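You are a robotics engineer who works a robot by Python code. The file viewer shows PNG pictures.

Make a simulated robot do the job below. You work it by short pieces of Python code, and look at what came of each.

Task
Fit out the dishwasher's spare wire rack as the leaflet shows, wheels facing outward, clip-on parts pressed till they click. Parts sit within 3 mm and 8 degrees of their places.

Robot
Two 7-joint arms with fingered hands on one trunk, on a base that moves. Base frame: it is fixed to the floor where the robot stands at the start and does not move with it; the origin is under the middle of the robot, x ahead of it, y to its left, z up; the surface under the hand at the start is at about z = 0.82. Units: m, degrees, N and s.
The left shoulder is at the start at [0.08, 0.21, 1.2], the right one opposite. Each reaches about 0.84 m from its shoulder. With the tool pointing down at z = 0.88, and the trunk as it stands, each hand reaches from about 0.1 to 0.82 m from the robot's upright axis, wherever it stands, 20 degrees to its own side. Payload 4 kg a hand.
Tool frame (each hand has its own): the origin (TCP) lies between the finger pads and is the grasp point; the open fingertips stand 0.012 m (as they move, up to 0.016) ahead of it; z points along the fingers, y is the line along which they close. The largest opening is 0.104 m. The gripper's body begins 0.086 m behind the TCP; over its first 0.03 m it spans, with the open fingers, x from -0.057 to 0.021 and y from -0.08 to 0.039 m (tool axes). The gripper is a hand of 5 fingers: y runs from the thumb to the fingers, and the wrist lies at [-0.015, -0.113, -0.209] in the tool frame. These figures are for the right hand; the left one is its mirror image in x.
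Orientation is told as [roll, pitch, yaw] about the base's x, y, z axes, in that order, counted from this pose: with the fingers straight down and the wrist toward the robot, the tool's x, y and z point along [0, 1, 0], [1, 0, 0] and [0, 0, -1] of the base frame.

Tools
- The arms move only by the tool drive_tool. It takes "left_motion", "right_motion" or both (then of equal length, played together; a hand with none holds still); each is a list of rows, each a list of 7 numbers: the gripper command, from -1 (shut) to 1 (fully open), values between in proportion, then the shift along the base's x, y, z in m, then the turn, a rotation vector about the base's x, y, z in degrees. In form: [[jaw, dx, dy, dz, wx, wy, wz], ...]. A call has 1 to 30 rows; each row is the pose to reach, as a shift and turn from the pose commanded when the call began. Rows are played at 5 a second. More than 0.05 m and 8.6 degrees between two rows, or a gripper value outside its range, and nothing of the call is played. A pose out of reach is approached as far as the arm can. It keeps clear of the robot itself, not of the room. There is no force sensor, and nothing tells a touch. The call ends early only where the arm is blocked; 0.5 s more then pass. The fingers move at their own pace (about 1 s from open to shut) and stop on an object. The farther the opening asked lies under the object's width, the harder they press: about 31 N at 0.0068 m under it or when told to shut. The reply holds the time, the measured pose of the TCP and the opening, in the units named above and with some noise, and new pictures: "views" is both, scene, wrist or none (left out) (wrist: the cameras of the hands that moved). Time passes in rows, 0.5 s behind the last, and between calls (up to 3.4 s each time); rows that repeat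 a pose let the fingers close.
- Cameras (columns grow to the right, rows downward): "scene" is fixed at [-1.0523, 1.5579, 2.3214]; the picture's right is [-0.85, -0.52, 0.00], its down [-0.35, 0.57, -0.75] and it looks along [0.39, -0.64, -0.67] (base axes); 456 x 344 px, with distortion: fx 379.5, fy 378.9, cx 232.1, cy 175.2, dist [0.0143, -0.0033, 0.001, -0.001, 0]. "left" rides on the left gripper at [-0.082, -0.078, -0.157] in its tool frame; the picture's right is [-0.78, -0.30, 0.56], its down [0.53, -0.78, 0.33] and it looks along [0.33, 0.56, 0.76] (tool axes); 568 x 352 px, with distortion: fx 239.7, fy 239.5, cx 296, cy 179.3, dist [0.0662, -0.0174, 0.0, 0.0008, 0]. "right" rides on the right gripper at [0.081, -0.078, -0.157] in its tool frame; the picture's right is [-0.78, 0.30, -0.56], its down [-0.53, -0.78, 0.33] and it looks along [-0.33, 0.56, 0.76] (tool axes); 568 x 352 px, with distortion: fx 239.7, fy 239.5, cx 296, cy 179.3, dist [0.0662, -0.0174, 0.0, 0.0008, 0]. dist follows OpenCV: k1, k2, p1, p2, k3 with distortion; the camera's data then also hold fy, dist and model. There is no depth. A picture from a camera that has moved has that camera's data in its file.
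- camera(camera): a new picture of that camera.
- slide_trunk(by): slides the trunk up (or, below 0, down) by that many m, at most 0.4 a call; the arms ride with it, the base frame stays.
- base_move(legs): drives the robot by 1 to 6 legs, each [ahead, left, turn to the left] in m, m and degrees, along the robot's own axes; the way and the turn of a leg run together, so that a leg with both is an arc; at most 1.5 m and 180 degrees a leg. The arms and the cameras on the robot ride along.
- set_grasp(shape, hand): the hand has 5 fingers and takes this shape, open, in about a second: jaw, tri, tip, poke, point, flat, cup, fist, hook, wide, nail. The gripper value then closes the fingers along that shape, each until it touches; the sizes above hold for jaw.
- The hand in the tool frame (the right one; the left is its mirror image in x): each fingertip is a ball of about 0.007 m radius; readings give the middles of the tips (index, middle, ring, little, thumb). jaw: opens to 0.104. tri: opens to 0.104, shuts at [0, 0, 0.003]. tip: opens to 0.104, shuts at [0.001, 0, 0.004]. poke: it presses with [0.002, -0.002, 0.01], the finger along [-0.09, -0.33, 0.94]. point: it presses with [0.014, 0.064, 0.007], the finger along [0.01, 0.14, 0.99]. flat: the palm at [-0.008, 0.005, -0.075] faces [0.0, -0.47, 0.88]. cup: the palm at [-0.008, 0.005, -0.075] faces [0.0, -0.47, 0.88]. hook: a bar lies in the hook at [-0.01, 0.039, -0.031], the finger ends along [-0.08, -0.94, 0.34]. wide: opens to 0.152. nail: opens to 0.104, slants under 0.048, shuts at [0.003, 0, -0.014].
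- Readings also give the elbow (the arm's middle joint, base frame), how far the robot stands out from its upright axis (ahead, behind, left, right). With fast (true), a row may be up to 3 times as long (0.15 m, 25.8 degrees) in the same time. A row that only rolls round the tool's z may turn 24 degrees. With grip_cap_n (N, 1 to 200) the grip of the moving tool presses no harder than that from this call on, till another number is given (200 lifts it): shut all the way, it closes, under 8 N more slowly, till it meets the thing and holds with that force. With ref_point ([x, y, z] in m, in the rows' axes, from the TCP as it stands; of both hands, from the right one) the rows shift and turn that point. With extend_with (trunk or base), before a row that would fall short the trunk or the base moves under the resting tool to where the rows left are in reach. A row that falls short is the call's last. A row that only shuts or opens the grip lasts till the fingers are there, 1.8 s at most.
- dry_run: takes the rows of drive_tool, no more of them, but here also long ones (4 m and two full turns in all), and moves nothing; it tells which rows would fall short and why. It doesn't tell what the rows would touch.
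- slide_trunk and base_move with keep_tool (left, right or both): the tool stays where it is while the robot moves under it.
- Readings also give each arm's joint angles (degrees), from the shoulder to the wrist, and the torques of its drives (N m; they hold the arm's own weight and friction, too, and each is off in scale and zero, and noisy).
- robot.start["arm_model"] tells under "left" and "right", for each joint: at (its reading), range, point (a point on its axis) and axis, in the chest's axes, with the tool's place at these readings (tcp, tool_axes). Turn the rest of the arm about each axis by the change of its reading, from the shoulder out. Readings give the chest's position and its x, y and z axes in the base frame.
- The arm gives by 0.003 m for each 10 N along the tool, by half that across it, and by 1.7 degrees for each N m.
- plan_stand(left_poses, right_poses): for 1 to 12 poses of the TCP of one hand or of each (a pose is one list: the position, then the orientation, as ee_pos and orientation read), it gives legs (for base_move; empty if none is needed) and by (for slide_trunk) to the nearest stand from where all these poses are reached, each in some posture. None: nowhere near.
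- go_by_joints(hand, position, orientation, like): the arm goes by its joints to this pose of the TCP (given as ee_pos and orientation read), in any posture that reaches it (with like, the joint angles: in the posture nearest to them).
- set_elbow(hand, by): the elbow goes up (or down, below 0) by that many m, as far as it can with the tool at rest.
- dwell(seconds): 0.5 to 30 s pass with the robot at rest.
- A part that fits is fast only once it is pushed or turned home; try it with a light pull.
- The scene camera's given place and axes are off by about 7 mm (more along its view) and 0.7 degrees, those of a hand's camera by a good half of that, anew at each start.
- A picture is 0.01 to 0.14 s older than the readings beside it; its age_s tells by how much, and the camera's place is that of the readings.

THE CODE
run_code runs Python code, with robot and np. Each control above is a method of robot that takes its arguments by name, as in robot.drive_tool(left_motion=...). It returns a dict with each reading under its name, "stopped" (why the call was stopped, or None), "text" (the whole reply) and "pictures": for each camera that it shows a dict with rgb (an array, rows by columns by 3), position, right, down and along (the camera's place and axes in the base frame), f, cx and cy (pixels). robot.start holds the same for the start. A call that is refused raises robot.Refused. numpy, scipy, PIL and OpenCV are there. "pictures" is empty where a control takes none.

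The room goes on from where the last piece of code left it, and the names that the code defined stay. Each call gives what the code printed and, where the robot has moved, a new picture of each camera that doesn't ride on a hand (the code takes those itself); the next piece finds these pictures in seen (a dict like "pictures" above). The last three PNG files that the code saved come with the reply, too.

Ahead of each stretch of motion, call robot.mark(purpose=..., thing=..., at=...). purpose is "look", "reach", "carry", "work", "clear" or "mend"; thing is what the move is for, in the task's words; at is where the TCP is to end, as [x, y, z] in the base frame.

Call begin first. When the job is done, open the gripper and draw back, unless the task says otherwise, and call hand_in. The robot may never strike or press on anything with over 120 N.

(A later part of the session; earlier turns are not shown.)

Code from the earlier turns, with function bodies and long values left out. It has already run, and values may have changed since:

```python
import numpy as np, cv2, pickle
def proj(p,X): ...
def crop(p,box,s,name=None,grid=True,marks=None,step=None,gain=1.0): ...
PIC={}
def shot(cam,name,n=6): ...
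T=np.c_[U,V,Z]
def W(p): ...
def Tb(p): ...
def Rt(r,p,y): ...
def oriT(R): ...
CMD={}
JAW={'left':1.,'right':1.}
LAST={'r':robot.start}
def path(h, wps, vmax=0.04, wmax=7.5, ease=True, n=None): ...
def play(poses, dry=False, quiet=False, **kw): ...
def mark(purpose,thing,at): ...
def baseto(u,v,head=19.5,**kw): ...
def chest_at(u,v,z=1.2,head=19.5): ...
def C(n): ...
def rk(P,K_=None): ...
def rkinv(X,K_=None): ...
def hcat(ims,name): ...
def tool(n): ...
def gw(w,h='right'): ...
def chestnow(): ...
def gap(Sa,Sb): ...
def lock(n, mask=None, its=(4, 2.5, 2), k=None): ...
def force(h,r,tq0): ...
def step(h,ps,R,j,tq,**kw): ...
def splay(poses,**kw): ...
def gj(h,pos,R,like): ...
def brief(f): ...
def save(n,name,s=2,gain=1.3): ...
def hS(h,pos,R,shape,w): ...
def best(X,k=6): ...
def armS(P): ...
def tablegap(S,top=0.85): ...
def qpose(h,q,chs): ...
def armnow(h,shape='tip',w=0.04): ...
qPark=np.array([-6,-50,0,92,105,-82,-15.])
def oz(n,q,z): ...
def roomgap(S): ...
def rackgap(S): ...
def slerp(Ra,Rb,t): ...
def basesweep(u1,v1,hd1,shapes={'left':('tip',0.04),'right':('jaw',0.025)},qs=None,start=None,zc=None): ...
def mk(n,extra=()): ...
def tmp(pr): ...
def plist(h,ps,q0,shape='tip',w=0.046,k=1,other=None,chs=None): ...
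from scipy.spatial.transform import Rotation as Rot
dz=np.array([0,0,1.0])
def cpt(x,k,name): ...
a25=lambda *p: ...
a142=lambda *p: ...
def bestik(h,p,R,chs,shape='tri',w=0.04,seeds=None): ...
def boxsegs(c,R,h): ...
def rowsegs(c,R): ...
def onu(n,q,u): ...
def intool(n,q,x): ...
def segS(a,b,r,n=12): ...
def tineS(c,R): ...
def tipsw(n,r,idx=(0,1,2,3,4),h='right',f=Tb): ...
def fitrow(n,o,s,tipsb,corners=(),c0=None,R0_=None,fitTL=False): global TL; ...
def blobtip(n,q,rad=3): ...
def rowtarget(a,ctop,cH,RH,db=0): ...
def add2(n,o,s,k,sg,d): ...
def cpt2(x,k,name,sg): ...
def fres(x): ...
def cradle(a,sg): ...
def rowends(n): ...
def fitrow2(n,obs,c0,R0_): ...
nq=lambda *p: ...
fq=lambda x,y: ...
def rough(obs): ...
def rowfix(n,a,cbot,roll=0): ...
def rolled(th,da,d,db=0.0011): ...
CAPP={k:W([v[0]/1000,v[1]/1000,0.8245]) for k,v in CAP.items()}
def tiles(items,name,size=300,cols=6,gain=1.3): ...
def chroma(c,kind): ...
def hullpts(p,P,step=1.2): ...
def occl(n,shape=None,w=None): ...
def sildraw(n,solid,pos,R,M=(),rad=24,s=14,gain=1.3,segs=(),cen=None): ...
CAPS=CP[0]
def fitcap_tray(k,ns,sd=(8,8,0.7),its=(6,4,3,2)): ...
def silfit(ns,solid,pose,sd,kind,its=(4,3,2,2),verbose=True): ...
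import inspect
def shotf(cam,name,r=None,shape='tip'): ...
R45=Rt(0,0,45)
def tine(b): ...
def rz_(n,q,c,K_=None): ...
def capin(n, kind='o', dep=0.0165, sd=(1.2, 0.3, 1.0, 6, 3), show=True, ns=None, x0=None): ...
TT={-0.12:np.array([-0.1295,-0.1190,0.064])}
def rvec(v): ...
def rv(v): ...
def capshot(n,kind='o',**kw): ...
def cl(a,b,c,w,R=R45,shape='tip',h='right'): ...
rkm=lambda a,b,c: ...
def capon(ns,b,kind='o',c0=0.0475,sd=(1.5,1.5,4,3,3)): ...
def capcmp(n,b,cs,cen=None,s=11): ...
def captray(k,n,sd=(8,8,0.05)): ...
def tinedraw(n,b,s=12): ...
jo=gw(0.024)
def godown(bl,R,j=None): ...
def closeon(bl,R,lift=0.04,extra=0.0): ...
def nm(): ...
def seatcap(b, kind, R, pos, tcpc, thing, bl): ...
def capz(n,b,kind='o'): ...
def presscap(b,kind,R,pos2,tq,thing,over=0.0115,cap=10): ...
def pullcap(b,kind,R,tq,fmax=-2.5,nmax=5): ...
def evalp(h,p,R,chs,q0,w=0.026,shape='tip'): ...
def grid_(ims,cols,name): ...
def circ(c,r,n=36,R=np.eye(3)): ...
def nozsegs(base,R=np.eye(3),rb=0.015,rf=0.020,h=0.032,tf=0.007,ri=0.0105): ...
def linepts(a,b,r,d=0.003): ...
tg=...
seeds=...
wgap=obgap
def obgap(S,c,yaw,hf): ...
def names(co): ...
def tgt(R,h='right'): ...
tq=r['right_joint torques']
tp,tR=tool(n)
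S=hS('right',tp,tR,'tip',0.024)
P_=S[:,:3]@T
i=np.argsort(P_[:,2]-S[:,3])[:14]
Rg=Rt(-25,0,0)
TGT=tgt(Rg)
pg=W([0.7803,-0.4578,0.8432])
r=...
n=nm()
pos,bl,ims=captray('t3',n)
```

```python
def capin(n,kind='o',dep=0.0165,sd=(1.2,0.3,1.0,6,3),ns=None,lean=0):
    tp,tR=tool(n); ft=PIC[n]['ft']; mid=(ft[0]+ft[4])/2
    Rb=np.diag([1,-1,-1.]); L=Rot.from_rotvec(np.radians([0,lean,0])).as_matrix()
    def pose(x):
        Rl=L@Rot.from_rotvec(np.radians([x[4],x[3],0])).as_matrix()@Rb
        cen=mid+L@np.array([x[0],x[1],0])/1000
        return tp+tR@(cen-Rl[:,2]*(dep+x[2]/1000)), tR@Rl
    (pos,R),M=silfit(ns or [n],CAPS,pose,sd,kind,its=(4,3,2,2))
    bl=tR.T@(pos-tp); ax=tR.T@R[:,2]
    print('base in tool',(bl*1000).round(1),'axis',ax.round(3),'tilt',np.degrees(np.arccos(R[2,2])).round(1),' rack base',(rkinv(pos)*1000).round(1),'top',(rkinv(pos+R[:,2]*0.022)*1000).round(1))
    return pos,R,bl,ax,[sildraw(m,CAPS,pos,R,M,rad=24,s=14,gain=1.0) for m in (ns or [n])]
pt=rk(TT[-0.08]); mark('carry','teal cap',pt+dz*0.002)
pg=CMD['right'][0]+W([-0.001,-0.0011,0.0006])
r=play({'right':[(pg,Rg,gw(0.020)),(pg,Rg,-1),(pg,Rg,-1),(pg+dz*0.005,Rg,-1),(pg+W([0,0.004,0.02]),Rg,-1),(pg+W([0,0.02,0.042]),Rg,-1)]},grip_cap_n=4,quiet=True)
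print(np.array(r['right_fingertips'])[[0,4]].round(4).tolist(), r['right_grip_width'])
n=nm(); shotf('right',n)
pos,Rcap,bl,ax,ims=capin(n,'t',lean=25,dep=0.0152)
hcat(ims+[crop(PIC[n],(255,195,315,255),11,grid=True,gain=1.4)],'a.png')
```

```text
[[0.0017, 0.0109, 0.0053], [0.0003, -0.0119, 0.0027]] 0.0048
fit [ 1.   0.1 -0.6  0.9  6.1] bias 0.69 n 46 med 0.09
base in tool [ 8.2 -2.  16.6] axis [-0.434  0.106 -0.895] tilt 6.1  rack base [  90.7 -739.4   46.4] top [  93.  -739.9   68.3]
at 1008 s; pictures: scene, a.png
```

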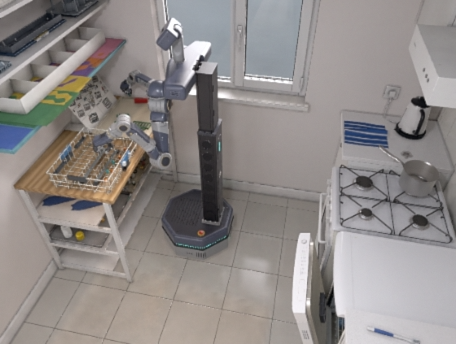

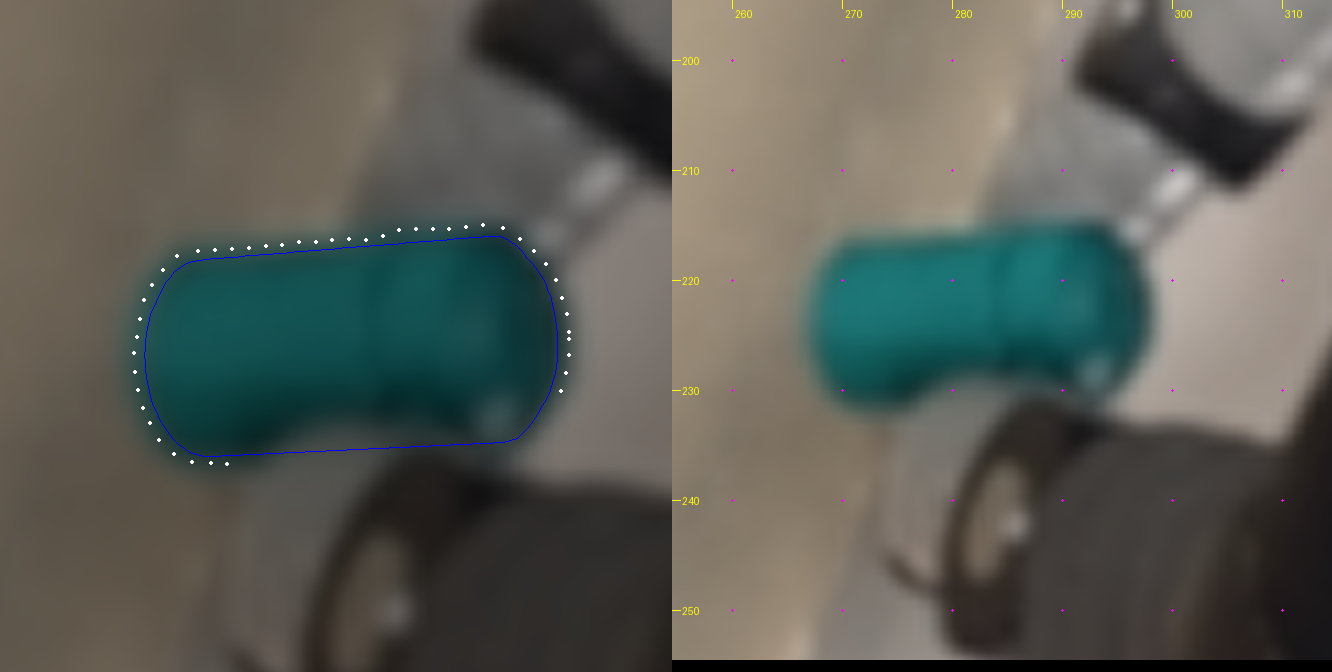

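```python
def upright(R,ax,f=1.0):
    v=R@ax; w=np.cross(v,[0,0,1.]); a=np.arctan2(np.linalg.norm(w),v[2])
    return Rot.from_rotvec(w/np.linalg.norm(w)*a*f).as_matrix()@R
Rp=upright(Rt(-25,0,45),ax,0.75); print(oriT(Rp))
p1=rk(TT[-0.08]+[0,0,0.011])-Rp@bl+rv([0.0005,0.002,0.001])
pn=CMD['right'][0]
wps=[(pn+W([-0.02,0.05,0.05]),Rg,-1),(W([0.66,-0.10,0.985]),Rt(-25,0,20),-1),(W([0.57,0.15,0.99]),Rt(-25,0,40),-1),(p1+dz*0.04,Rp,-1),(p1+dz*0.012,Rp,-1)]
ps=path('right',wps,vmax=0.047)+[(p1,Rp,-1)]
q=plist('right',ps,r['right_joint angles'],'tip',0.012,3,armnow('left'))
print(wgap(hS('right',p1-dz*0.027,Rp,'tip',0.012),excl=TT[-0.08]))
r=splay({'right':ps},grip_cap_n=3)
print(np.array(r['right_fingertips'])[[0,4]].round(4).tolist())
n=nm(); pos,Rcap,bl,ax,ims=capshot(n,'t',lean=25,dep=0.0152)
hcat(ims+[tinedraw(n,-0.08,10)],'a.png'); save(n,'b.png',gain=1.0)
```

```text
[-25.6  -4.6  45. ]
0 [  86. -727.   80.] room 0.049 tab 0.070 rackH 0.348 wireH 45.500 rackA 0.273 oth 0.387 e 0.000 [ 21.  37.   6.  60.  -7. -53. -33.]
3 [  50. -615.  128.] room 0.130 tab 0.117 rackH 0.264 wireH 94.800 rackA 0.249 oth 0.371 e 0.001 [ 12.  26.   2.  86.  -9. -69. -27.]
6 [  11. -490.  149.] room 0.159 tab 0.139 rackH 0.183 wireH 141.600 rackA 0.223 oth 0.363 e 0.001 [  1.  18.  -6. 101. -13. -78. -19.]
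9 [ -29. -364.  165.] room 0.172 tab 0.154 rackH 0.127 wireH 129.700 rackA 0.190 oth 0.330 e 0.001 [-12.  17. -15. 107. -19. -86.  -9.]
12 [ -70. -238.  168.] room 0.199 tab 0.157 rackH 0.043 wireH 97.900 rackA 0.159 oth 0.222 e 0.001 [-26.  21. -23. 103. -22. -91.   2.]
15 [-114. -113.  167.] room 0.238 tab 0.157 rackH 0.042 wireH 65.000 rackA 0.141 oth 0.126 e 0.001 [-41.  29. -28.  92. -23. -90.  13.]
18 [-128.  -77.  125.] room 0.280 tab 0.115 rackH -0.000 wireH 25.700 rackA 0.130 oth 0.106 e 0.001 [-44.  27. -30.  85. -26. -81.  20.]
(np.float64(9.2), 5, [-176.0, -84.0, 112.0])
t 1013.0 stopped None base [0.1352, 0.0904, 20.0] chest [0.1346, 0.0952, 1.2925]
  right uvz [0.5405 0.2203 0.9444] ori [-25.8  -4.2  45.4] err [ 0.3  0.7 -0.7] [-0.4  0.2  0.4] w 0.0071 elb [ 0.331 -0.09   1.016] 
    q [-43.7, 27.0, -30.4, 85.4, -25.9, -81.4, 19.5] tq [0.72, 11.07, 0.32, 3.89, -0.95, 0.33, 0.17]
[[0.0017, 0.0109, 0.0053], [0.0002, -0.013, 0.0027]]
lock R397 314 med 0.17 [-0.2 -2.2 -1.2] [-0.06  0.03  0.05]
tcp [-128.1  -76.8  123.4]
fit [ 2.4  0.2 -1.3 -0.6  3.2] bias 0.86 n 51 med 0.14
base in tool [ 8.9 -1.6 15.6] axis [-0.412  0.056 -0.91 ] tilt 1.9  rack base [-129.1  -76.1  105.4] top [-129.8  -76.   127.4]
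at 1013 s; pictures: scene, a.png, b.png
```

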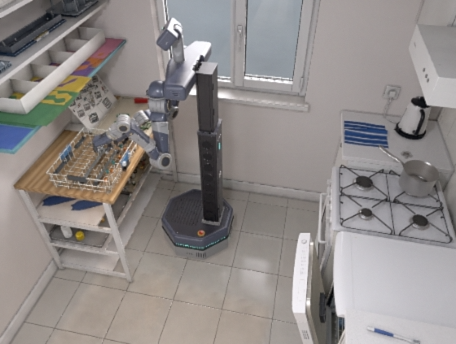

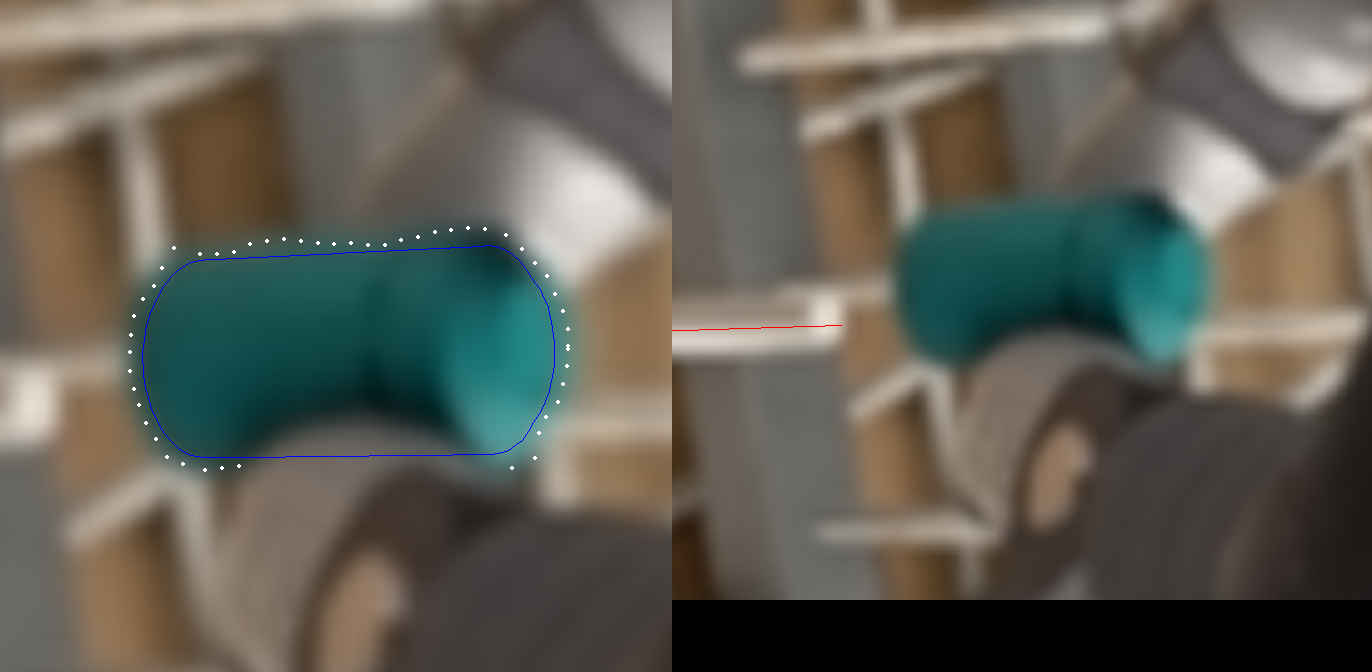

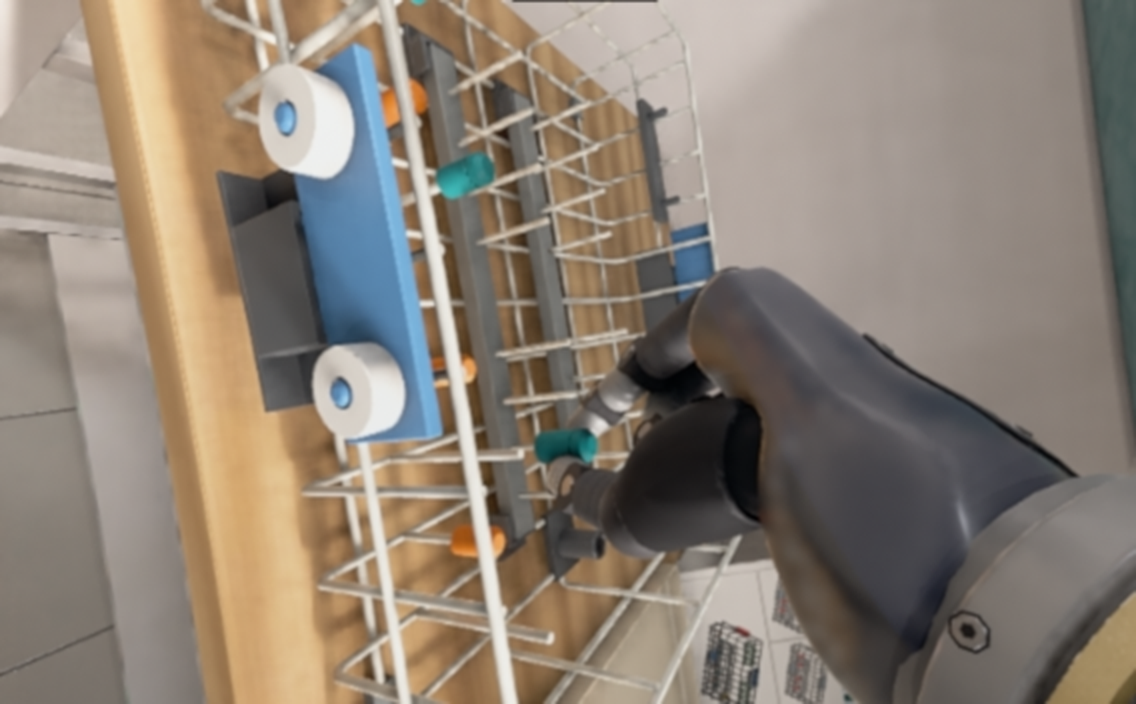

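```python
TT[-0.08]=np.array([-0.1288,-0.0791,0.0935])
p=CMD['right'][0]+rv([0.0003,-0.0026,0]); tq=r['right_joint torques']
r=step('right',[p-dz*0.003,p-dz*0.009],Rp,-1,tq)
n=nm(); pos,Rcap,bl,ax,ims=capshot(n,'t',lean=25,dep=0.0152)
hcat(ims+[tinedraw(n,-0.08,10)],'a.png')
```

```text
cmd [-127.5  -79.6  115.7] act [-129.   -77.6  115.4] F [ 0.3 -0.1 -0.7] w 0.0071 0.032 None
lock R398 320 med 0.15 [ 1.  -1.9 -1.1] [-0.02 -0.01  0.07]
tcp [-128.1  -79.5  114.2]
fit [ 2.5  0.2 -1.5  0.6  4.4] bias 0.78 n 49 med 0.17
base in tool [ 9.1 -1.9 15.2] axis [-0.43   0.076 -0.899] tilt 0.1  rack base [-129.6  -78.7   96.5] top [-129.6  -78.7  118.5]
at 1014 s; pictures: scene, a.png
```

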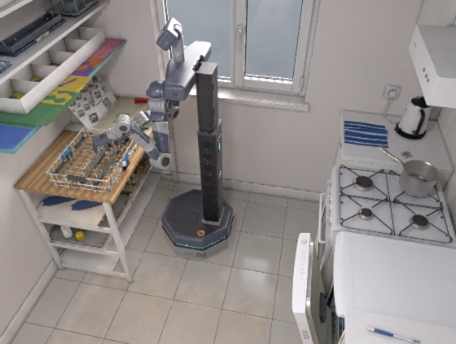

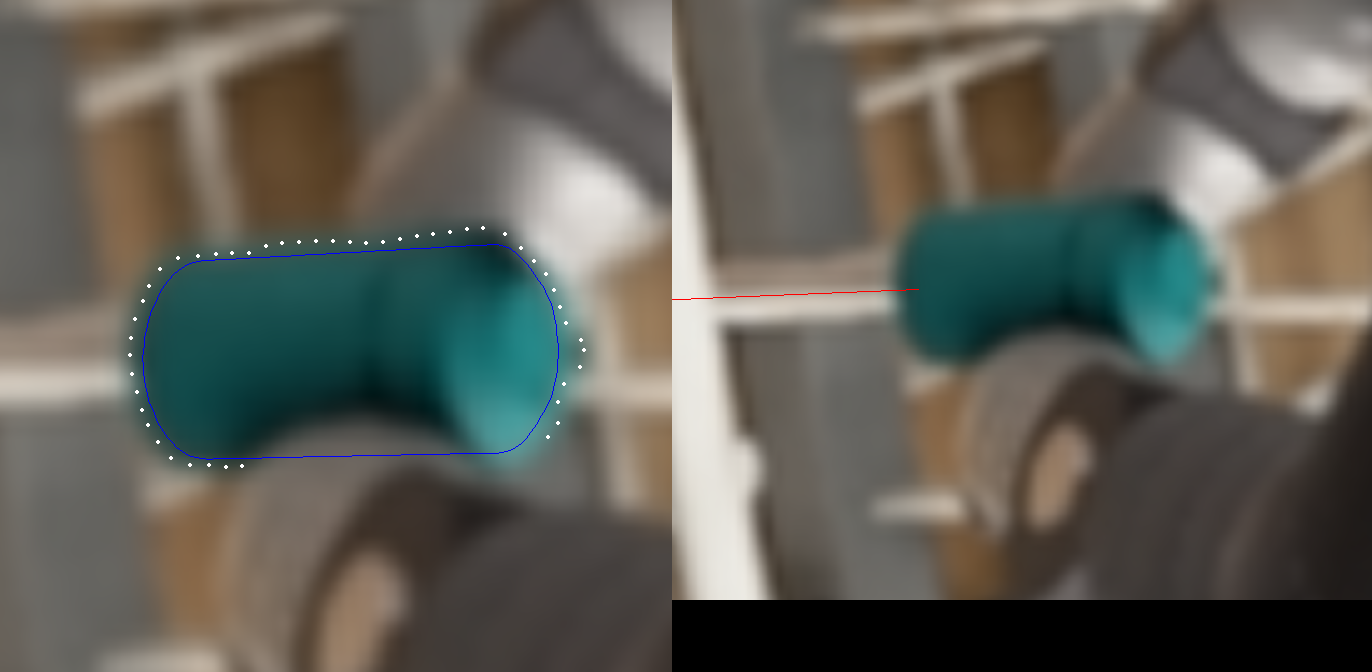

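```python
p=CMD['right'][0]+rv([0.0002,-0.0003,0])
r=step('right',[p-dz*0.003,p-dz*0.007,p-dz*0.011,p-dz*0.014],Rp,-1,tq)
n=nm(); pos,Rcap,bl,ax,ims=capshot(n,'t',lean=25,dep=0.0152)
print(np.array(r['right_fingertips'])[[0,4]].round(4).tolist())
hcat(ims+[tinedraw(n,-0.08,10)],'a.png')
```

```text
cmd [-127.3  -79.9  101.7] act [-127.3  -78.4  101.6] F [ 0.4 -0.  -0.4] w 0.0071 0.032 None
lock R399 285 med 0.17 [ 0.9 -1.8 -1.6] [-0.01 -0.02  0.04]
tcp [-126.4  -80.2  100. ]
fit [ 2.6  0.2 -1.4  0.5  5.3] bias 0.79 n 51 med 0.16
base in tool [ 9.2 -2.2 15.3] axis [-0.429  0.092 -0.898] tilt 0.8  rack base [-128.2  -79.5   82.1] top [-128.   -79.2  104.1]
[[0.0017, 0.0109, 0.0053], [0.0002, -0.013, 0.0027]]
at 1015 s; pictures: scene, a.png
```

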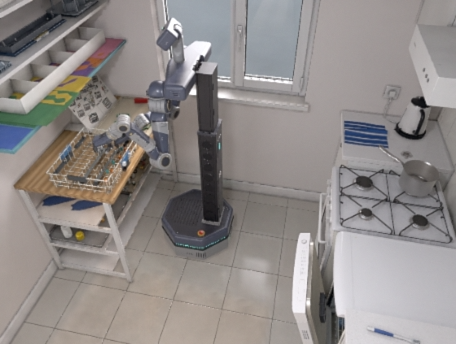

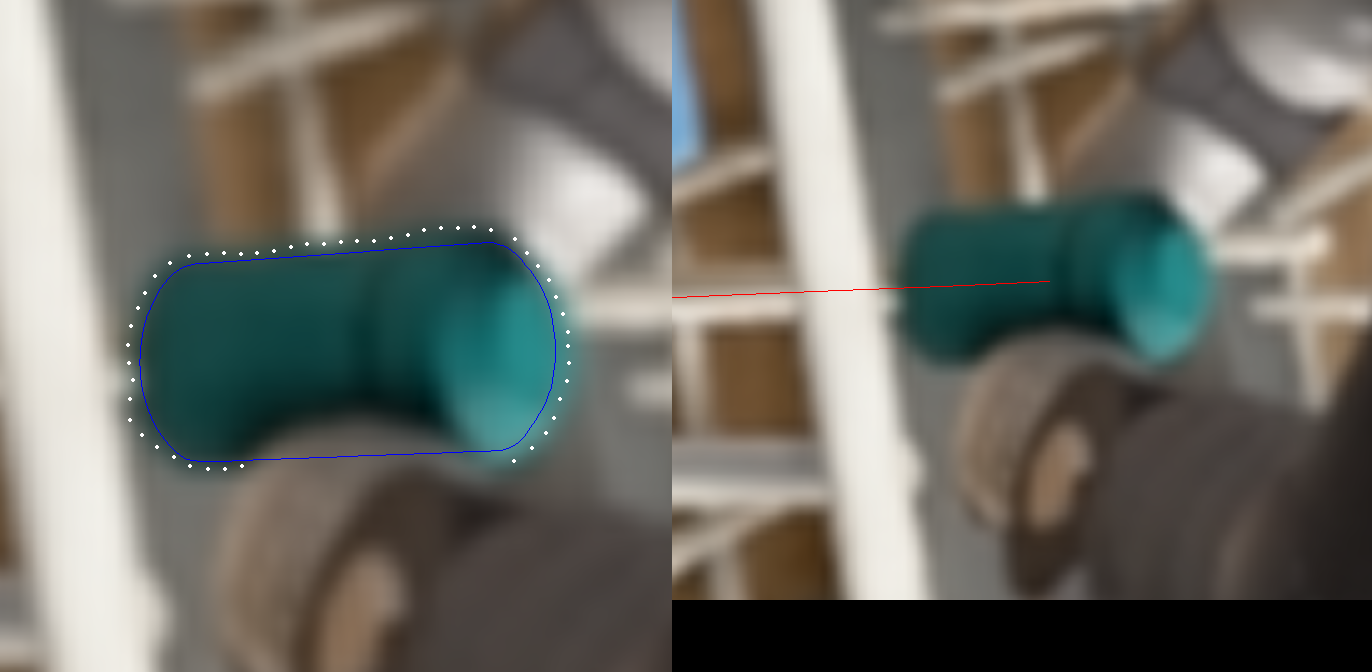

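```python
pb=rkm(-127.3,-78.3,0); p=CMD['right'][0]
mark('work','teal cap',pb+dz*0.095)
j18=gw(0.019)
ps=[(p-dz*0.003,Rp,-1),(p-dz*0.004,Rp,j18)]+[(pb+dz*0.098,slerp(Rp,R45,f),j18) for f in (0.25,0.5,0.75,1.0)]
r=play({'right':ps},quiet=True); tq=r['right_joint torques']
n=nm(); shotf('right',n); lock(n,mk(n),its=(5,3,2,2))
pos_,ims=capon([n],-0.08,'t',sd=(1,1,0.5,1.5,1.5),c0=0.078)
tp,tR=tool(n); bl=tR.T@(pos_-tp); print('in tool',(bl*1000).round(1),'tcp',(rkinv(tp)*1000).round(1))
hcat(ims,'a.png')
```

```text
lock R400 442 med 0.17 [-0.  -1.9 -1.7] [ 0.02 -0.09 -0.01]
fit [1.  0.4 0.2 0.3 0.3] bias 0.74 n 47 med 0.15
cap base [-127.8  -78.7   78.2]
in tool [ 0.6 -1.6 18.8] tcp [-126.2  -78.    96.9]
at 1017 s; pictures: scene, a.png
```

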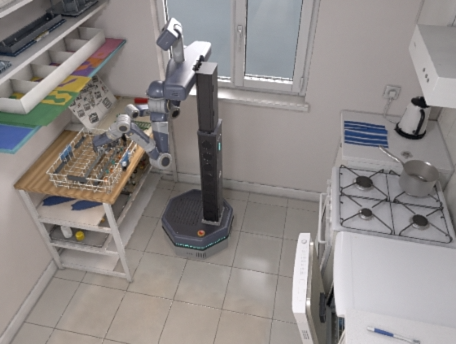

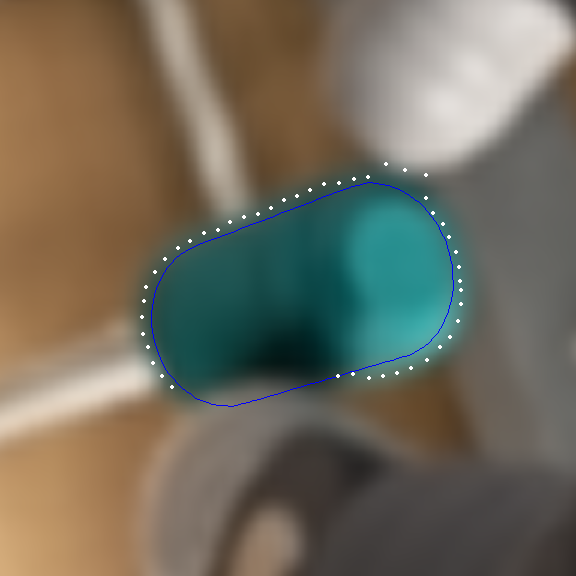

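```python
TT[-0.08]=np.array([-0.1283,-0.0789,0.094])
p=CMD['right'][0]+rv([0.0001,-0.0005,0])
r=step('right',[p,p-dz*0.0005,p-dz*0.001,p-dz*0.007,p-dz*0.012],R45,-1,tq,grip_cap_n=10)
ft=np.array(r['right_fingertips']); print(ft[[0,4]].round(4).tolist())
c_,ims=capz(nm(),-0.08,'t')
if ft[0,1]-ft[4,1]>0.018 and abs(ft[0,0]-ft[4,0])<0.004:
    c_,F,r,ims2=pullcap(-0.08,'t',R45,tq,fmax=-3.3,nmax=3); ims+=ims2
hcat(ims,'a.png')
```

```text
cmd [-127.2  -78.8   86. ] act [-126.4  -76.5   92.7] F [-1.4 -2.1  8.5] w 0.0085 0.032 None
[[0.0013, 0.0093, 0.0023], [0.0006, -0.0117, 0.0022]]
R401 tcp [-125.9  -78.1   91.6] cap base 77.7 in 16.3 rel 13.9
cmd [-127.2  -78.8   92.7] act [-126.9  -76.5   93.3] F [ 0.5 -0.2  1.1] w 0.0092 0.032 None
cmd [-127.2  -78.8   95.7] act [-126.7  -77.5   94.7] F [ 0.2 -0.  -1.1] w 0.0092 0.032 None
cmd [-127.2  -78.8   97.7] act [-125.7  -76.3   98.6] F [-0.1 -1.2 -4.3] w 0.0092 0.032 None
R402 tcp [-127.   -78.4   96.1] cap base 77.6 in 16.4 rel 18.5
at 1022 s; pictures: scene, a.png
```

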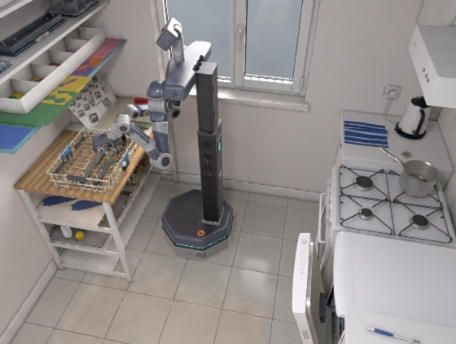

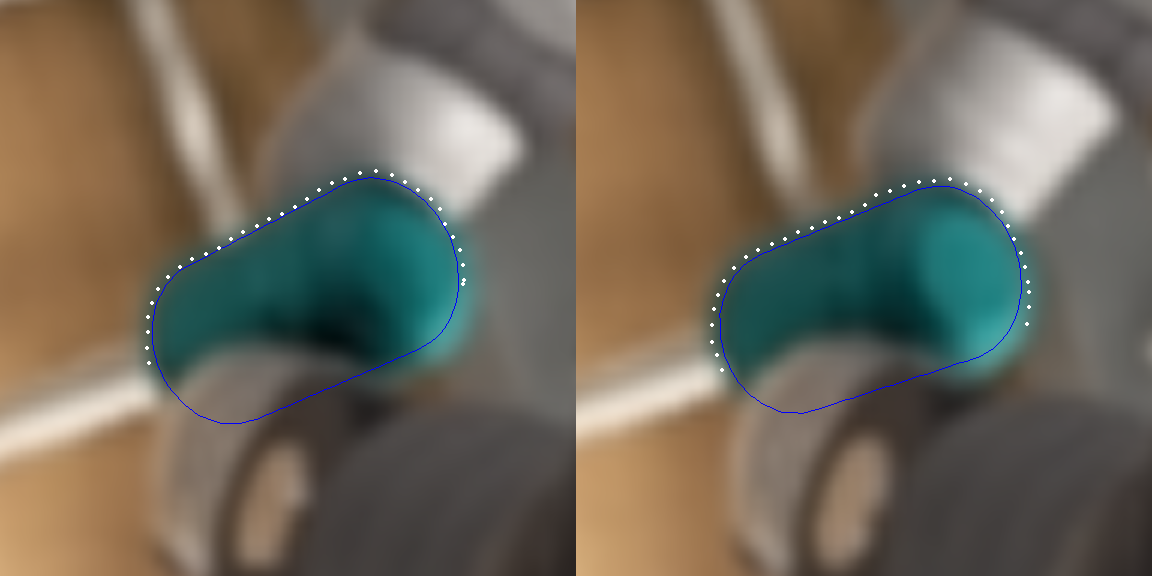

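```python
chs=chestnow(); pP,RP,PP=qpose('right',np.array(qPark,float),chs); print(Tb(pP).round(3),oriT(RP).round(0), (RP.T@T).round(2))
brief(gj); print(Tb(CMD['left'][0]),oriT(CMD['left'][1]))
q0=np.array(r['right_joint angles'])
pb=CMD['right'][0].copy(); pb[2]=rkm(0,0,0)[2]
wps=[(pb+dz*0.125,R45,jo),(rkm(-140,-85,160),R45,jo),(W([0.42,0.17,1.0]),Rt(0,0,45),jo)]
ps=path('right',wps,vmax=0.048)
q1=plist('right',ps,q0,'tip',0.026,2,armnow('left'))
for f in np.linspace(0,1,9):
    q=q1*(1-f)+np.array(qPark)*f; p_,R_,P=qpose('right',q,chs); S=np.r_[hS('right',p_,R_,'tip',0.026),armS(P)]
    print(round(f,2),Tb(p_).round(2),round(min(roomgap(S).values()),3),round(tablegap(S),3),round(rackgap(S),3),round(gap(S,armnow('left'))[0],3))
```

```text
[0.232 0.063 0.954] [116.  24.  34.] [[ 0.55 -0.15  0.82]
 [ 0.76  0.51 -0.41]
 [-0.35  0.85  0.39]]
gj : robot go_by_joints|self h, pos get_iter x swap build_li swap get_iter for_iter =>x; float x call1 list_app jump_bac swap =>x; R2ori R call1 get_iter x swap build_li swap get_iter for_iter =>x; float x call1 list_app jump_bac swap =>x; like get_iter x swap build_li swap get_iter for_iter =>x; float x call1 list_app jump_bac swap =>x; ('hand', 'position', 'ori call4 =>r; sync h build_tu call1 report r, h build_li call2 r RET swap swap =>x; reraise swap swap =>x; reraise swap swap =>x; reraise

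[0.49775343 0.4658179  1.09337736] [-2.6 -9.5 15.7]
0 [-127.  -79.  121.] room 0.255 tab 0.110 rackH -0.005 wireH 24.300 rackA 0.125 oth 0.156 e 0.000 [-36.  26. -21.  89.   1. -77.  13.]
2 [-186. -101.  168.] room 0.273 tab 0.158 rackH 0.043 wireH 42.900 rackA 0.163 oth 0.105 e 0.001 [-38.  23. -23. 105.  -2. -90.  17.]
4 [-249. -123.  180.] room 0.276 tab 0.172 rackH 0.064 wireH 77.500 rackA 0.196 oth 0.079 e 0.001 [-42.  16. -26. 116.  -8. -97.  22.]
0.0 [0.42 0.17 1.  ] 0.276 0.143 0.064 0.079
0.12 [0.38 0.14 0.94] 0.246 0.106 0.047 0.11
0.25 [0.33 0.12 0.9 ] 0.221 0.094 0.048 0.144
0.38 [0.28 0.11 0.89] 0.205 0.098 0.074 0.18
0.5 [0.24 0.1  0.89] 0.198 0.117 0.103 0.217
0.62 [0.21 0.1  0.91] 0.2 0.116 0.132 0.22
0.75 [0.21 0.1  0.93] 0.213 0.122 0.162 0.219
0.88 [0.22 0.09 0.95] 0.23 0.156 0.174 0.222
1.0 [0.23 0.06 0.95] 0.224 0.18 0.184 0.245
at 1022 s; pictures: none, as the robot has not moved
```

```python
mark('clear','teal cap',pP)
ps=[(pb+dz*0.096,R45,jo),(pb+dz*0.104,R45,jo)]
CMD_=CMD['right']; CMD['right']=(pb+dz*0.104,R45); J_=JAW['right']; JAW['right']=jo
ps+=path('right',[(pb+dz*0.128,R45,jo),(rkm(-140,-90,162),R45,jo),(W([0.39,0.12,1.01]),R45,jo)],vmax=0.048); CMD['right']=CMD_; JAW['right']=J_
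r=splay({'right':ps})
r=gj('right',pP,RP,qPark); LAST['r']=r
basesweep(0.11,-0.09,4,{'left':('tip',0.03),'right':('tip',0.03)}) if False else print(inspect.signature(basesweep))
```

```text
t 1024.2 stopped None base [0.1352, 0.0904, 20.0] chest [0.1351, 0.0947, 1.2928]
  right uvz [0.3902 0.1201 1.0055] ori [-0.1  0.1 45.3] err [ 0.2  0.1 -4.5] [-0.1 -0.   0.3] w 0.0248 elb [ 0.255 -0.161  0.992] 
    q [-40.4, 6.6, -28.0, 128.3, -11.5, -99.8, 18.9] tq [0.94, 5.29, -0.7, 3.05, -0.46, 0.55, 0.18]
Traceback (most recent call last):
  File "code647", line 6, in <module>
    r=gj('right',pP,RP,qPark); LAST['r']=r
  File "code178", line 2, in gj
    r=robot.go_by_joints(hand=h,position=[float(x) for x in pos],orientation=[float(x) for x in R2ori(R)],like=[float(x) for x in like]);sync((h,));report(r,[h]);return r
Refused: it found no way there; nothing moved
at 1024 s; pictures: scene
```

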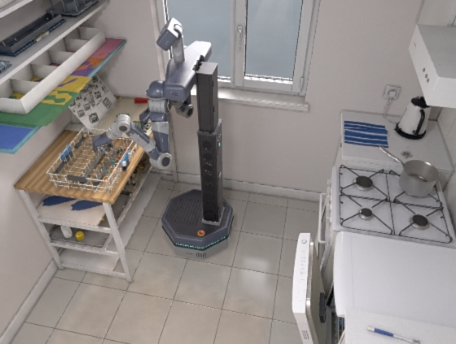

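```python
q1=np.array(r['right_joint angles']); chs=chestnow(); chs2=chest_at(0.11,-0.09,1.292,4)
LS=[]
for k in ('t4','noz','p160','tube'):
    p,R=tg[k]; e,g,kk,q=evalp('left',p,R,chs2,seeds[k]); p_,R_,P=qpose('left',q,chs2); LS.append(np.r_[hS('left',p_,R_,'tip',0.04),armS(P)]); print(k,q.round(0))
for p,R in [(W([0.53,-0.15,0.98]),Rt(-10,0,-10)),(W([0.53,0.0,0.99]),Rt(-10,0,-20))]:
    e,g,kk,q=evalp('left',p,R,chs2,[0,10,-15,100,0,-80,30]); p_,R_,P=qpose('left',q,chs2); LS.append(np.r_[hS('left',p_,R_,'tip',0.04),armS(P)]); print(q.round(0))
for f in (0.0,0.3,0.4,0.5,0.6,0.75,1.0):
    q=q1*(1-f)+np.array(qPark)*f; p0_,_,_=qpose('right',q,chs); p_,R_,P=qpose('right',q,chs2); S=np.r_[hS('right',p_,R_,'tip',0.026),armS(P)]
    print(f,q.round(0),Tb(p0_).round(3),{k:round(float(v),3) for k,v in roomgap(S).items()},round(tablegap(S),3),[round(gap(S,L_)[0],3) for L_ in LS])
```

```text
t4 [-43.  43. -13.  42. -21. -59.  68.]
noz [-45.  34. -16.  51. -27. -52.  98.]
p160 [ 64.   3. -17. 109.  37. -96. -50.]
tube [ 48.   5. -14.  93.  28. -59.   6.]
[ -7.   8. -21. 118. -10. -90.  35.]
[ 14.  -1.  -0. 129.  19. -94.  -8.]
0.0 [ -40.    7.  -28.  128.  -12. -100.   19.] [0.388 0.12  1.007] {'wall': 0.136, 'sill': 0.097, 'shelf': 0.389} 0.174 [np.float64(-0.054), np.float64(-0.046), np.float64(0.061), np.float64(0.064), np.float64(-0.01), np.float64(0.062)]
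0.3 [-30. -10. -20. 117.  23. -94.   9.] [0.279 0.09  0.908] {'wall': 0.115, 'sill': 0.081, 'shelf': 0.435} 0.158 [np.float64(-0.008), np.float64(-0.024), np.float64(0.101), np.float64(0.106), np.float64(0.068), np.float64(0.102)]
0.4 [-27. -16. -17. 114.  35. -93.   5.] [0.243 0.087 0.901] {'wall': 0.114, 'sill': 0.085, 'shelf': 0.449} 0.173 [np.float64(0.001), np.float64(-0.018), np.float64(0.103), np.float64(0.108), np.float64(0.082), np.float64(0.105)]
0.5 [-23. -22. -14. 110.  47. -91.   2.] [0.214 0.087 0.905] {'wall': 0.117, 'sill': 0.095, 'shelf': 0.474} 0.191 [np.float64(0.019), np.float64(-0.011), np.float64(0.099), np.float64(0.107), np.float64(0.099), np.float64(0.1)]
0.6 [-20. -27. -11. 107.  58. -89.  -1.] [0.196 0.09  0.916] {'wall': 0.123, 'sill': 0.109, 'shelf': 0.507} 0.203 [np.float64(0.055), np.float64(0.018), np.float64(0.096), np.float64(0.105), np.float64(0.102), np.float64(0.095)]
0.75 [-15. -36.  -7. 101.  76. -86.  -7.] [0.193 0.093 0.938] {'wall': 0.137, 'sill': 0.116, 'shelf': 0.549} 0.221 [np.float64(0.084), np.float64(0.058), np.float64(0.095), np.float64(0.105), np.float64(0.105), np.float64(0.091)]
1.0 [ -6. -50.   0.  92. 105. -82. -15.] [0.231 0.063 0.954] {'wall': 0.147, 'sill': 0.088, 'shelf': 0.613} 0.24 [np.float64(0.119), np.float64(0.093), np.float64(0.125), np.float64(0.134), np.float64(0.13), np.float64(0.123)]
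at 1024 s; pictures: none, as the robot has not moved
```

```python
qm=q1*0.55+np.array(qPark)*0.45; pm,Rm,_=qpose('right',qm,chs)
r=gj('right',pm,Rm,qm); LAST['r']=r
r=gj('right',pP,RP,qPark); LAST['r']=r
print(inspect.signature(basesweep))
```

```text
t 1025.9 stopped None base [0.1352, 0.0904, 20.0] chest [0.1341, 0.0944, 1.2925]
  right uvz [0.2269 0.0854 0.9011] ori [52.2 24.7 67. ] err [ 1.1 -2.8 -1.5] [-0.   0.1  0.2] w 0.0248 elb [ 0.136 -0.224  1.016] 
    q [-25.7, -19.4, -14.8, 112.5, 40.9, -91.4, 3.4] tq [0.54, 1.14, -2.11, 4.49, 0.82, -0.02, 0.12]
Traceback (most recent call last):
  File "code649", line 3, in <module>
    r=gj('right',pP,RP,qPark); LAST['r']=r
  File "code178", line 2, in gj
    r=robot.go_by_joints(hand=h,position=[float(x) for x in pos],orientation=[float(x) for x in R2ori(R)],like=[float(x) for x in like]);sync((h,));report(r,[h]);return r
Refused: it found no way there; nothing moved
at 1026 s; pictures: scene
```

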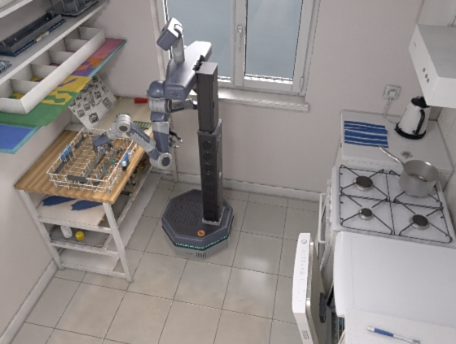

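```python
q1=np.array(r['right_joint angles']); chs=chestnow()
cands=[]
for qq in [[-6,-50,0,92,105,-82,-15],[-12,-42,-4,98,88,-84,-10],[-6,-45,0,100,60,-70,0],[-6,-45,0,90,45,-60,0],[-10,-40,0,85,41,-60,0],[-6,-42,0,95,41,-80,0],[-6,-40,0,75,30,-40,0],[-6,-45,10,95,70,-80,-10]]:
    q=np.array(qq,float); p0_,R0_,_=qpose('right',q,chs); p_,R_,P=qpose('right',q,chs2); S=np.r_[hS('right',p_,R_,'tip',0.026),armS(P)]
    S0=hS('right',p0_,R0_,'tip',0.026); rel=(S0[:,:3]-chs[0])@chs[1]
    print(qq,Tb(p0_).round(2),'minx',(rel[:,0]-S0[:,3]).min().round(3),{k:round(float(v),3) for k,v in roomgap(S).items()},[float(round(gap(S,L_)[0],3)) for L_ in LS])
    cands.append((p0_,R0_,q))
print(r['text'][-600:])
```

```text
[-6, -50, 0, 92, 105, -82, -15] [0.23 0.06 0.95] minx 0.001 {'wall': 0.147, 'sill': 0.088, 'shelf': 0.613} [0.119, 0.093, 0.125, 0.134, 0.13, 0.123]
[-12, -42, -4, 98, 88, -84, -10] [0.2  0.09 0.95] minx 0.025 {'wall': 0.142, 'sill': 0.1, 'shelf': 0.571} [0.114, 0.086, 0.097, 0.108, 0.109, 0.093]
[-6, -45, 0, 100, 60, -70, 0] [0.22 0.04 0.83] minx 0.045 {'wall': 0.137, 'sill': 0.078, 'shelf': 0.585} [0.122, 0.089, 0.205, 0.215, 0.215, 0.202]
[-6, -45, 0, 90, 45, -60, 0] [ 0.18 -0.    0.73] minx -0.001 {'wall': 0.142, 'sill': 0.083, 'shelf': 0.652} [0.186, 0.151, 0.252, 0.261, 0.249, 0.25]
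[-10, -40, 0, 85, 41, -60, 0] [ 0.18 -0.02  0.7 ] minx -0.0 {'wall': 0.14, 'sill': 0.083, 'shelf': 0.661} [0.196, 0.162, 0.255, 0.264, 0.255, 0.254]
[-6, -42, 0, 95, 41, -80, 0] [ 0.16 -0.01  0.78] minx -0.018 {'wall': 0.136, 'sill': 0.077, 'shelf': 0.627} [0.157, 0.123, 0.239, 0.248, 0.23, 0.238]
[-6, -40, 0, 75, 30, -40, 0] [ 0.18 -0.07  0.63] minx -0.004 {'wall': 0.145, 'sill': 0.093, 'shelf': 0.661} [0.261, 0.227, 0.29, 0.299, 0.296, 0.288]
[-6, -45, 10, 95, 70, -80, -10] [0.21 0.01 0.83] minx 0.036 {'wall': 0.092, 'sill': 0.033, 'shelf': 0.61} [0.162, 0.125, 0.233, 0.242, 0.24, 0.23]
right_shape: tip
right_fingertips: [[0.0002, 0.0187, 0.0037], [-0.0077, -0.0039, -0.0475], [-0.0248, -0.0071, -0.0551], [-0.0357, -0.008, -0.0625], [0.0, -0.0199, 0.0034]]
right_joint angles: [-25.7, -19.4, -14.8, 112.5, 40.9, -91.4, 3.4]
right_joint torques: [0.54, 1.14, -2.11, 4.49, 0.82, -0.02, 0.12]
right_elbow: [0.2029, -0.1657, 1.0155]
trunk travel left (down, up): [-0.667, 0.173]
robot x, y, heading: [0.1352, 0.0904, 20.0]
stands out: [0.388, 0.27, 0.487, 0.333]
chest position: [0.1341, 0.0944, 1.2925]
chest axes: [[0.94, 0.3411, -0.0007], [-0.3411, 0.94, -0.0008], [0.0003, 0.001, 1.0]]
at 1026 s; pictures: none, as the robot has not moved
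```

```python
p0_,R0_,qq=cands[2]
mark('clear','teal cap',p0_)
r=gj('right',p0_,R0_,qq); LAST['r']=r
qPark2=np.array(r['right_joint angles'])
basesweep({'left':('tip',0.03),'right':('tip',0.03)},0.11,-0.09,4) if False else None
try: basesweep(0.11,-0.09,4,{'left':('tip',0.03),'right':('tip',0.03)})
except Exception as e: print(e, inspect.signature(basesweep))
```

```text
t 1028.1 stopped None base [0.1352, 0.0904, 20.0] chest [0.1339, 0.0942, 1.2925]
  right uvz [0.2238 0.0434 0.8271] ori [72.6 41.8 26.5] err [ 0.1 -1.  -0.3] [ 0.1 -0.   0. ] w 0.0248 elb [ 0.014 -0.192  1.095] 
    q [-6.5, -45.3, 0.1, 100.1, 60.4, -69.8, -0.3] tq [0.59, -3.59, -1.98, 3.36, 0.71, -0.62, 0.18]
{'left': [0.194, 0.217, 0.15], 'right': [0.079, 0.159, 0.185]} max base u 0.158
at 1028 s; pictures: scene
```

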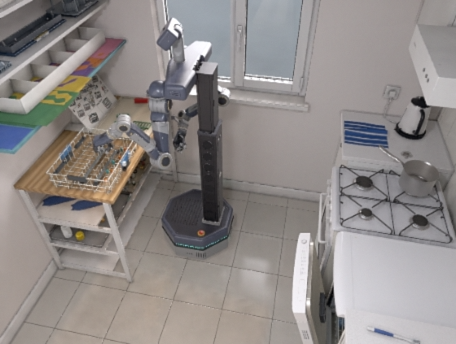

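```python
mark('reach','teal cap',CAPP['t4']+dz*0.0187)
r=baseto(0.11,-0.09,4); LAST['r']=r
shot('left','L215'); 
n='L215'; lock(n,mk(n),its=(8,5,3,2,2))
save('L215','a.png',gain=1.0)
for n_ in ('R377','R378','L190','L186'):
    try: pos_,_=fitcap_tray('t4',[n_],(8,8,0.05))
    except Exception as e: print(n_,e)
Rg=Rt(-8,0,-12); jl=gw(0.024,'left')
ph=CAPP['t4']+dz*0.0487+W([0,0.006,0])
wps=[(W([0.55,-0.05,1.02]),Rt(-6,-4,-6),jl),(W([0.552,-0.30,0.96]),Rg,jl),(ph+W([0,0.025,0.035]),Rg,jl),(ph,Rg,jl)]
ps=path('left',wps,vmax=0.048)
q=plist('left',ps,r['left_joint angles'],'tip',0.026,2,armnow('right'))
plist('left',[(CAPP['t4']+dz*0.0187,Rg)],q,'tip',0.026,1,armnow('right'))
```

```text
t 1030.0 stopped None base [0.1315, -0.0483, 4.1] chest [0.1327, -0.0466, 1.292]
  left uvz [0.5523 0.226  1.0951] ori [-2.7 -9.7 -0.3] err [-0.  -0.1  1.9] [ 0.  -0.1 -0.1] w 0.032 elb [0.264 0.221 1.017] 
    q [91.0, 27.9, -35.6, 128.0, 45.3, -102.1, -7.3] tq [-1.75, 8.08, 1.87, 1.65, 0.11, 0.84, 0.01]
  right uvz [ 0.1728 -0.1064  0.8279] ori [72.5 41.8 10.7] err [-0.2 -1.2  0.3] [ 0.  -0.1  0.3] w 0.0248 elb [-0.093 -0.275  1.095] 
    q [-6.5, -45.4, 0.2, 100.1, 60.4, -69.8, -0.3] tq [0.67, -3.7, -2.04, 3.5, 0.81, -0.5, 0.16]
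lock L215 531 med 0.09 [-0.5 -0.3  1.8] [0.03 0.05 0.07]
fit [-1.2  2.4  0. ] bias 0.33 n 41 med 0.11
t4 [ 557.7 -409.7  824.5]
fit [-3.8  8.6 -0. ] bias -1.91 n 24 med 0.23
t4 [ 555.1 -403.5  824.5]
fit [-0.6 -2.3 -0. ] bias 0.22 n 45 med 0.38
t4 [ 558.3 -414.5  824.5]
fit [-1.6 -1.6  0. ] bias 0.05 n 31 med 0.15
t4 [ 557.3 -413.7  824.5]
0 [-116.  -93.  267.] room 0.195 tab 0.234 rackH 0.140 wireH 145.800 rackA 0.172 oth 0.315 e 0.000 [  89.   25.  -38.  130.   42. -102.   -6.]
2 [-120. -181.  244.] room 0.204 tab 0.227 rackH 0.118 wireH 123.000 rackA 0.167 oth 0.272 e 0.002 [  80.   16.  -50.  136.   25. -100.    2.]
4 [-123. -269.  220.] room 0.215 tab 0.210 rackH 0.105 wireH 100.300 rackA 0.164 oth 0.249 e 0.002 [ 67.  10. -62. 135.   7. -97.  14.]
6 [-126. -357.  197.] room 0.225 tab 0.187 rackH 0.139 wireH 78.000 rackA 0.140 oth 0.269 e 0.003 [ 49.  15. -67. 128.  -2. -95.  33.]
8 [-128. -445.  176.] room 0.235 tab 0.166 rackH 0.191 wireH 58.200 rackA 0.095 oth 0.257 e 0.002 [ 27.  25. -65. 116.  -3. -95.  51.]
10 [-130. -533.  155.] room 0.203 tab 0.145 rackH 0.264 wireH 39.200 rackA 0.076 oth 0.229 e 0.002 [  8.  34. -61. 100.   1. -91.  63.]
12 [-130. -619.  126.] room 0.113 tab 0.115 rackH 0.336 wireH 19.800 rackA 0.094 oth 0.207 e 0.001 [ -8.  42. -57.  81.   4. -84.  71.]
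14 [-127. -690.   71.] room 0.039 tab 0.061 rackH 0.381 wireH 4.800 rackA 0.139 oth 0.184 e 0.002 [-22.  49. -55.  56.   5. -70.  78.]
15 [-127. -703.   53.] room 0.027 tab 0.042 rackH 0.387 wireH 0.700 rackA 0.151 oth 0.178 e 0.001 [-26.  50. -55.  49.   5. -66.  79.]
0 [-128. -709.   23.] room 0.022 tab 0.012 rackH 0.384 wireH 5.200 rackA 0.159 oth 0.167 e 0.001 [-29.  50. -55.  41.   4. -61.  82.]
at 1030 s; pictures: scene, a.png
```

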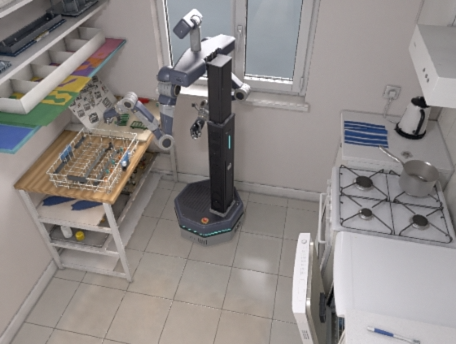

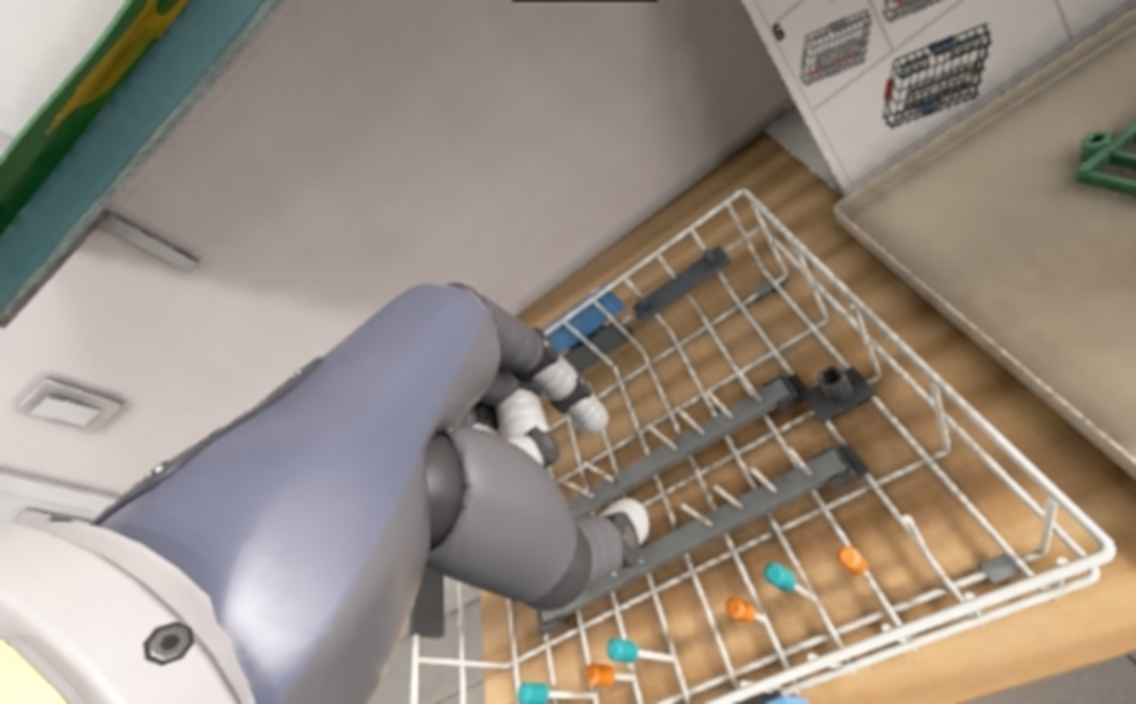

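```python
CAPP['t4']=W([0.5575,-0.4125,0.8245])
cntL=[215]
def nl_():
    cntL[0]+=1; return 'L%d'%cntL[0]
ph=CAPP['t4']+dz*0.0487+W([0,0.006,0]); wps[-2:]=[(ph+W([0,0.025,0.035]),Rg,jl),(ph,Rg,jl)]
ps=path('left',wps,vmax=0.048)
r=splay({'left':ps},grip_cap_n=4)
n=nl_(); shotf('left',n); print(n,Tb(tool(n)[0])); print(np.array(r['left_fingertips'])[[0,4]].round(4).tolist())
pos,bl,ims=captray('t4',n)
save(n,'b.png',gain=1.3)
hcat(ims,'a.png')
tp,tR=tool(n); ft=np.array(r['left_fingertips']); print([proj(C(n),tp+tR@ft[i]).round(1) for i in (0,4)])
```

```text
t 1034.3 stopped None base [0.1315, -0.0481, 4.1] chest [0.1334, -0.0469, 1.2915]
  left uvz [ 0.5594 -0.4085  0.8738] ori [ -7.9  -0.1 -11.8] err [ 1.9 -2.   0.6] [ 0.1 -0.1  0.2] w 0.0251 elb [ 0.417 -0.044  1.09 ] 
    q [-26.5, 49.9, -55.0, 49.4, 4.4, -67.2, 80.0] tq [-1.67, 15.83, 2.54, 4.24, -0.86, 0.09, -0.01]
L216 [ 0.55747648 -0.40734946  0.87355448]
[[0.0002, 0.0193, 0.0036], [-0.0001, -0.0205, 0.0033]]
fit [-2.   1.2  0. ] bias 0.69 n 42 med 0.18
t4 [ 555.5 -411.3  824.5]
in tool [ 2.5 -1.1 49.2]
[array([295.1, 211.8]), array([311.1, 257.3])]
at 1034 s; pictures: scene, b.png, a.png
```

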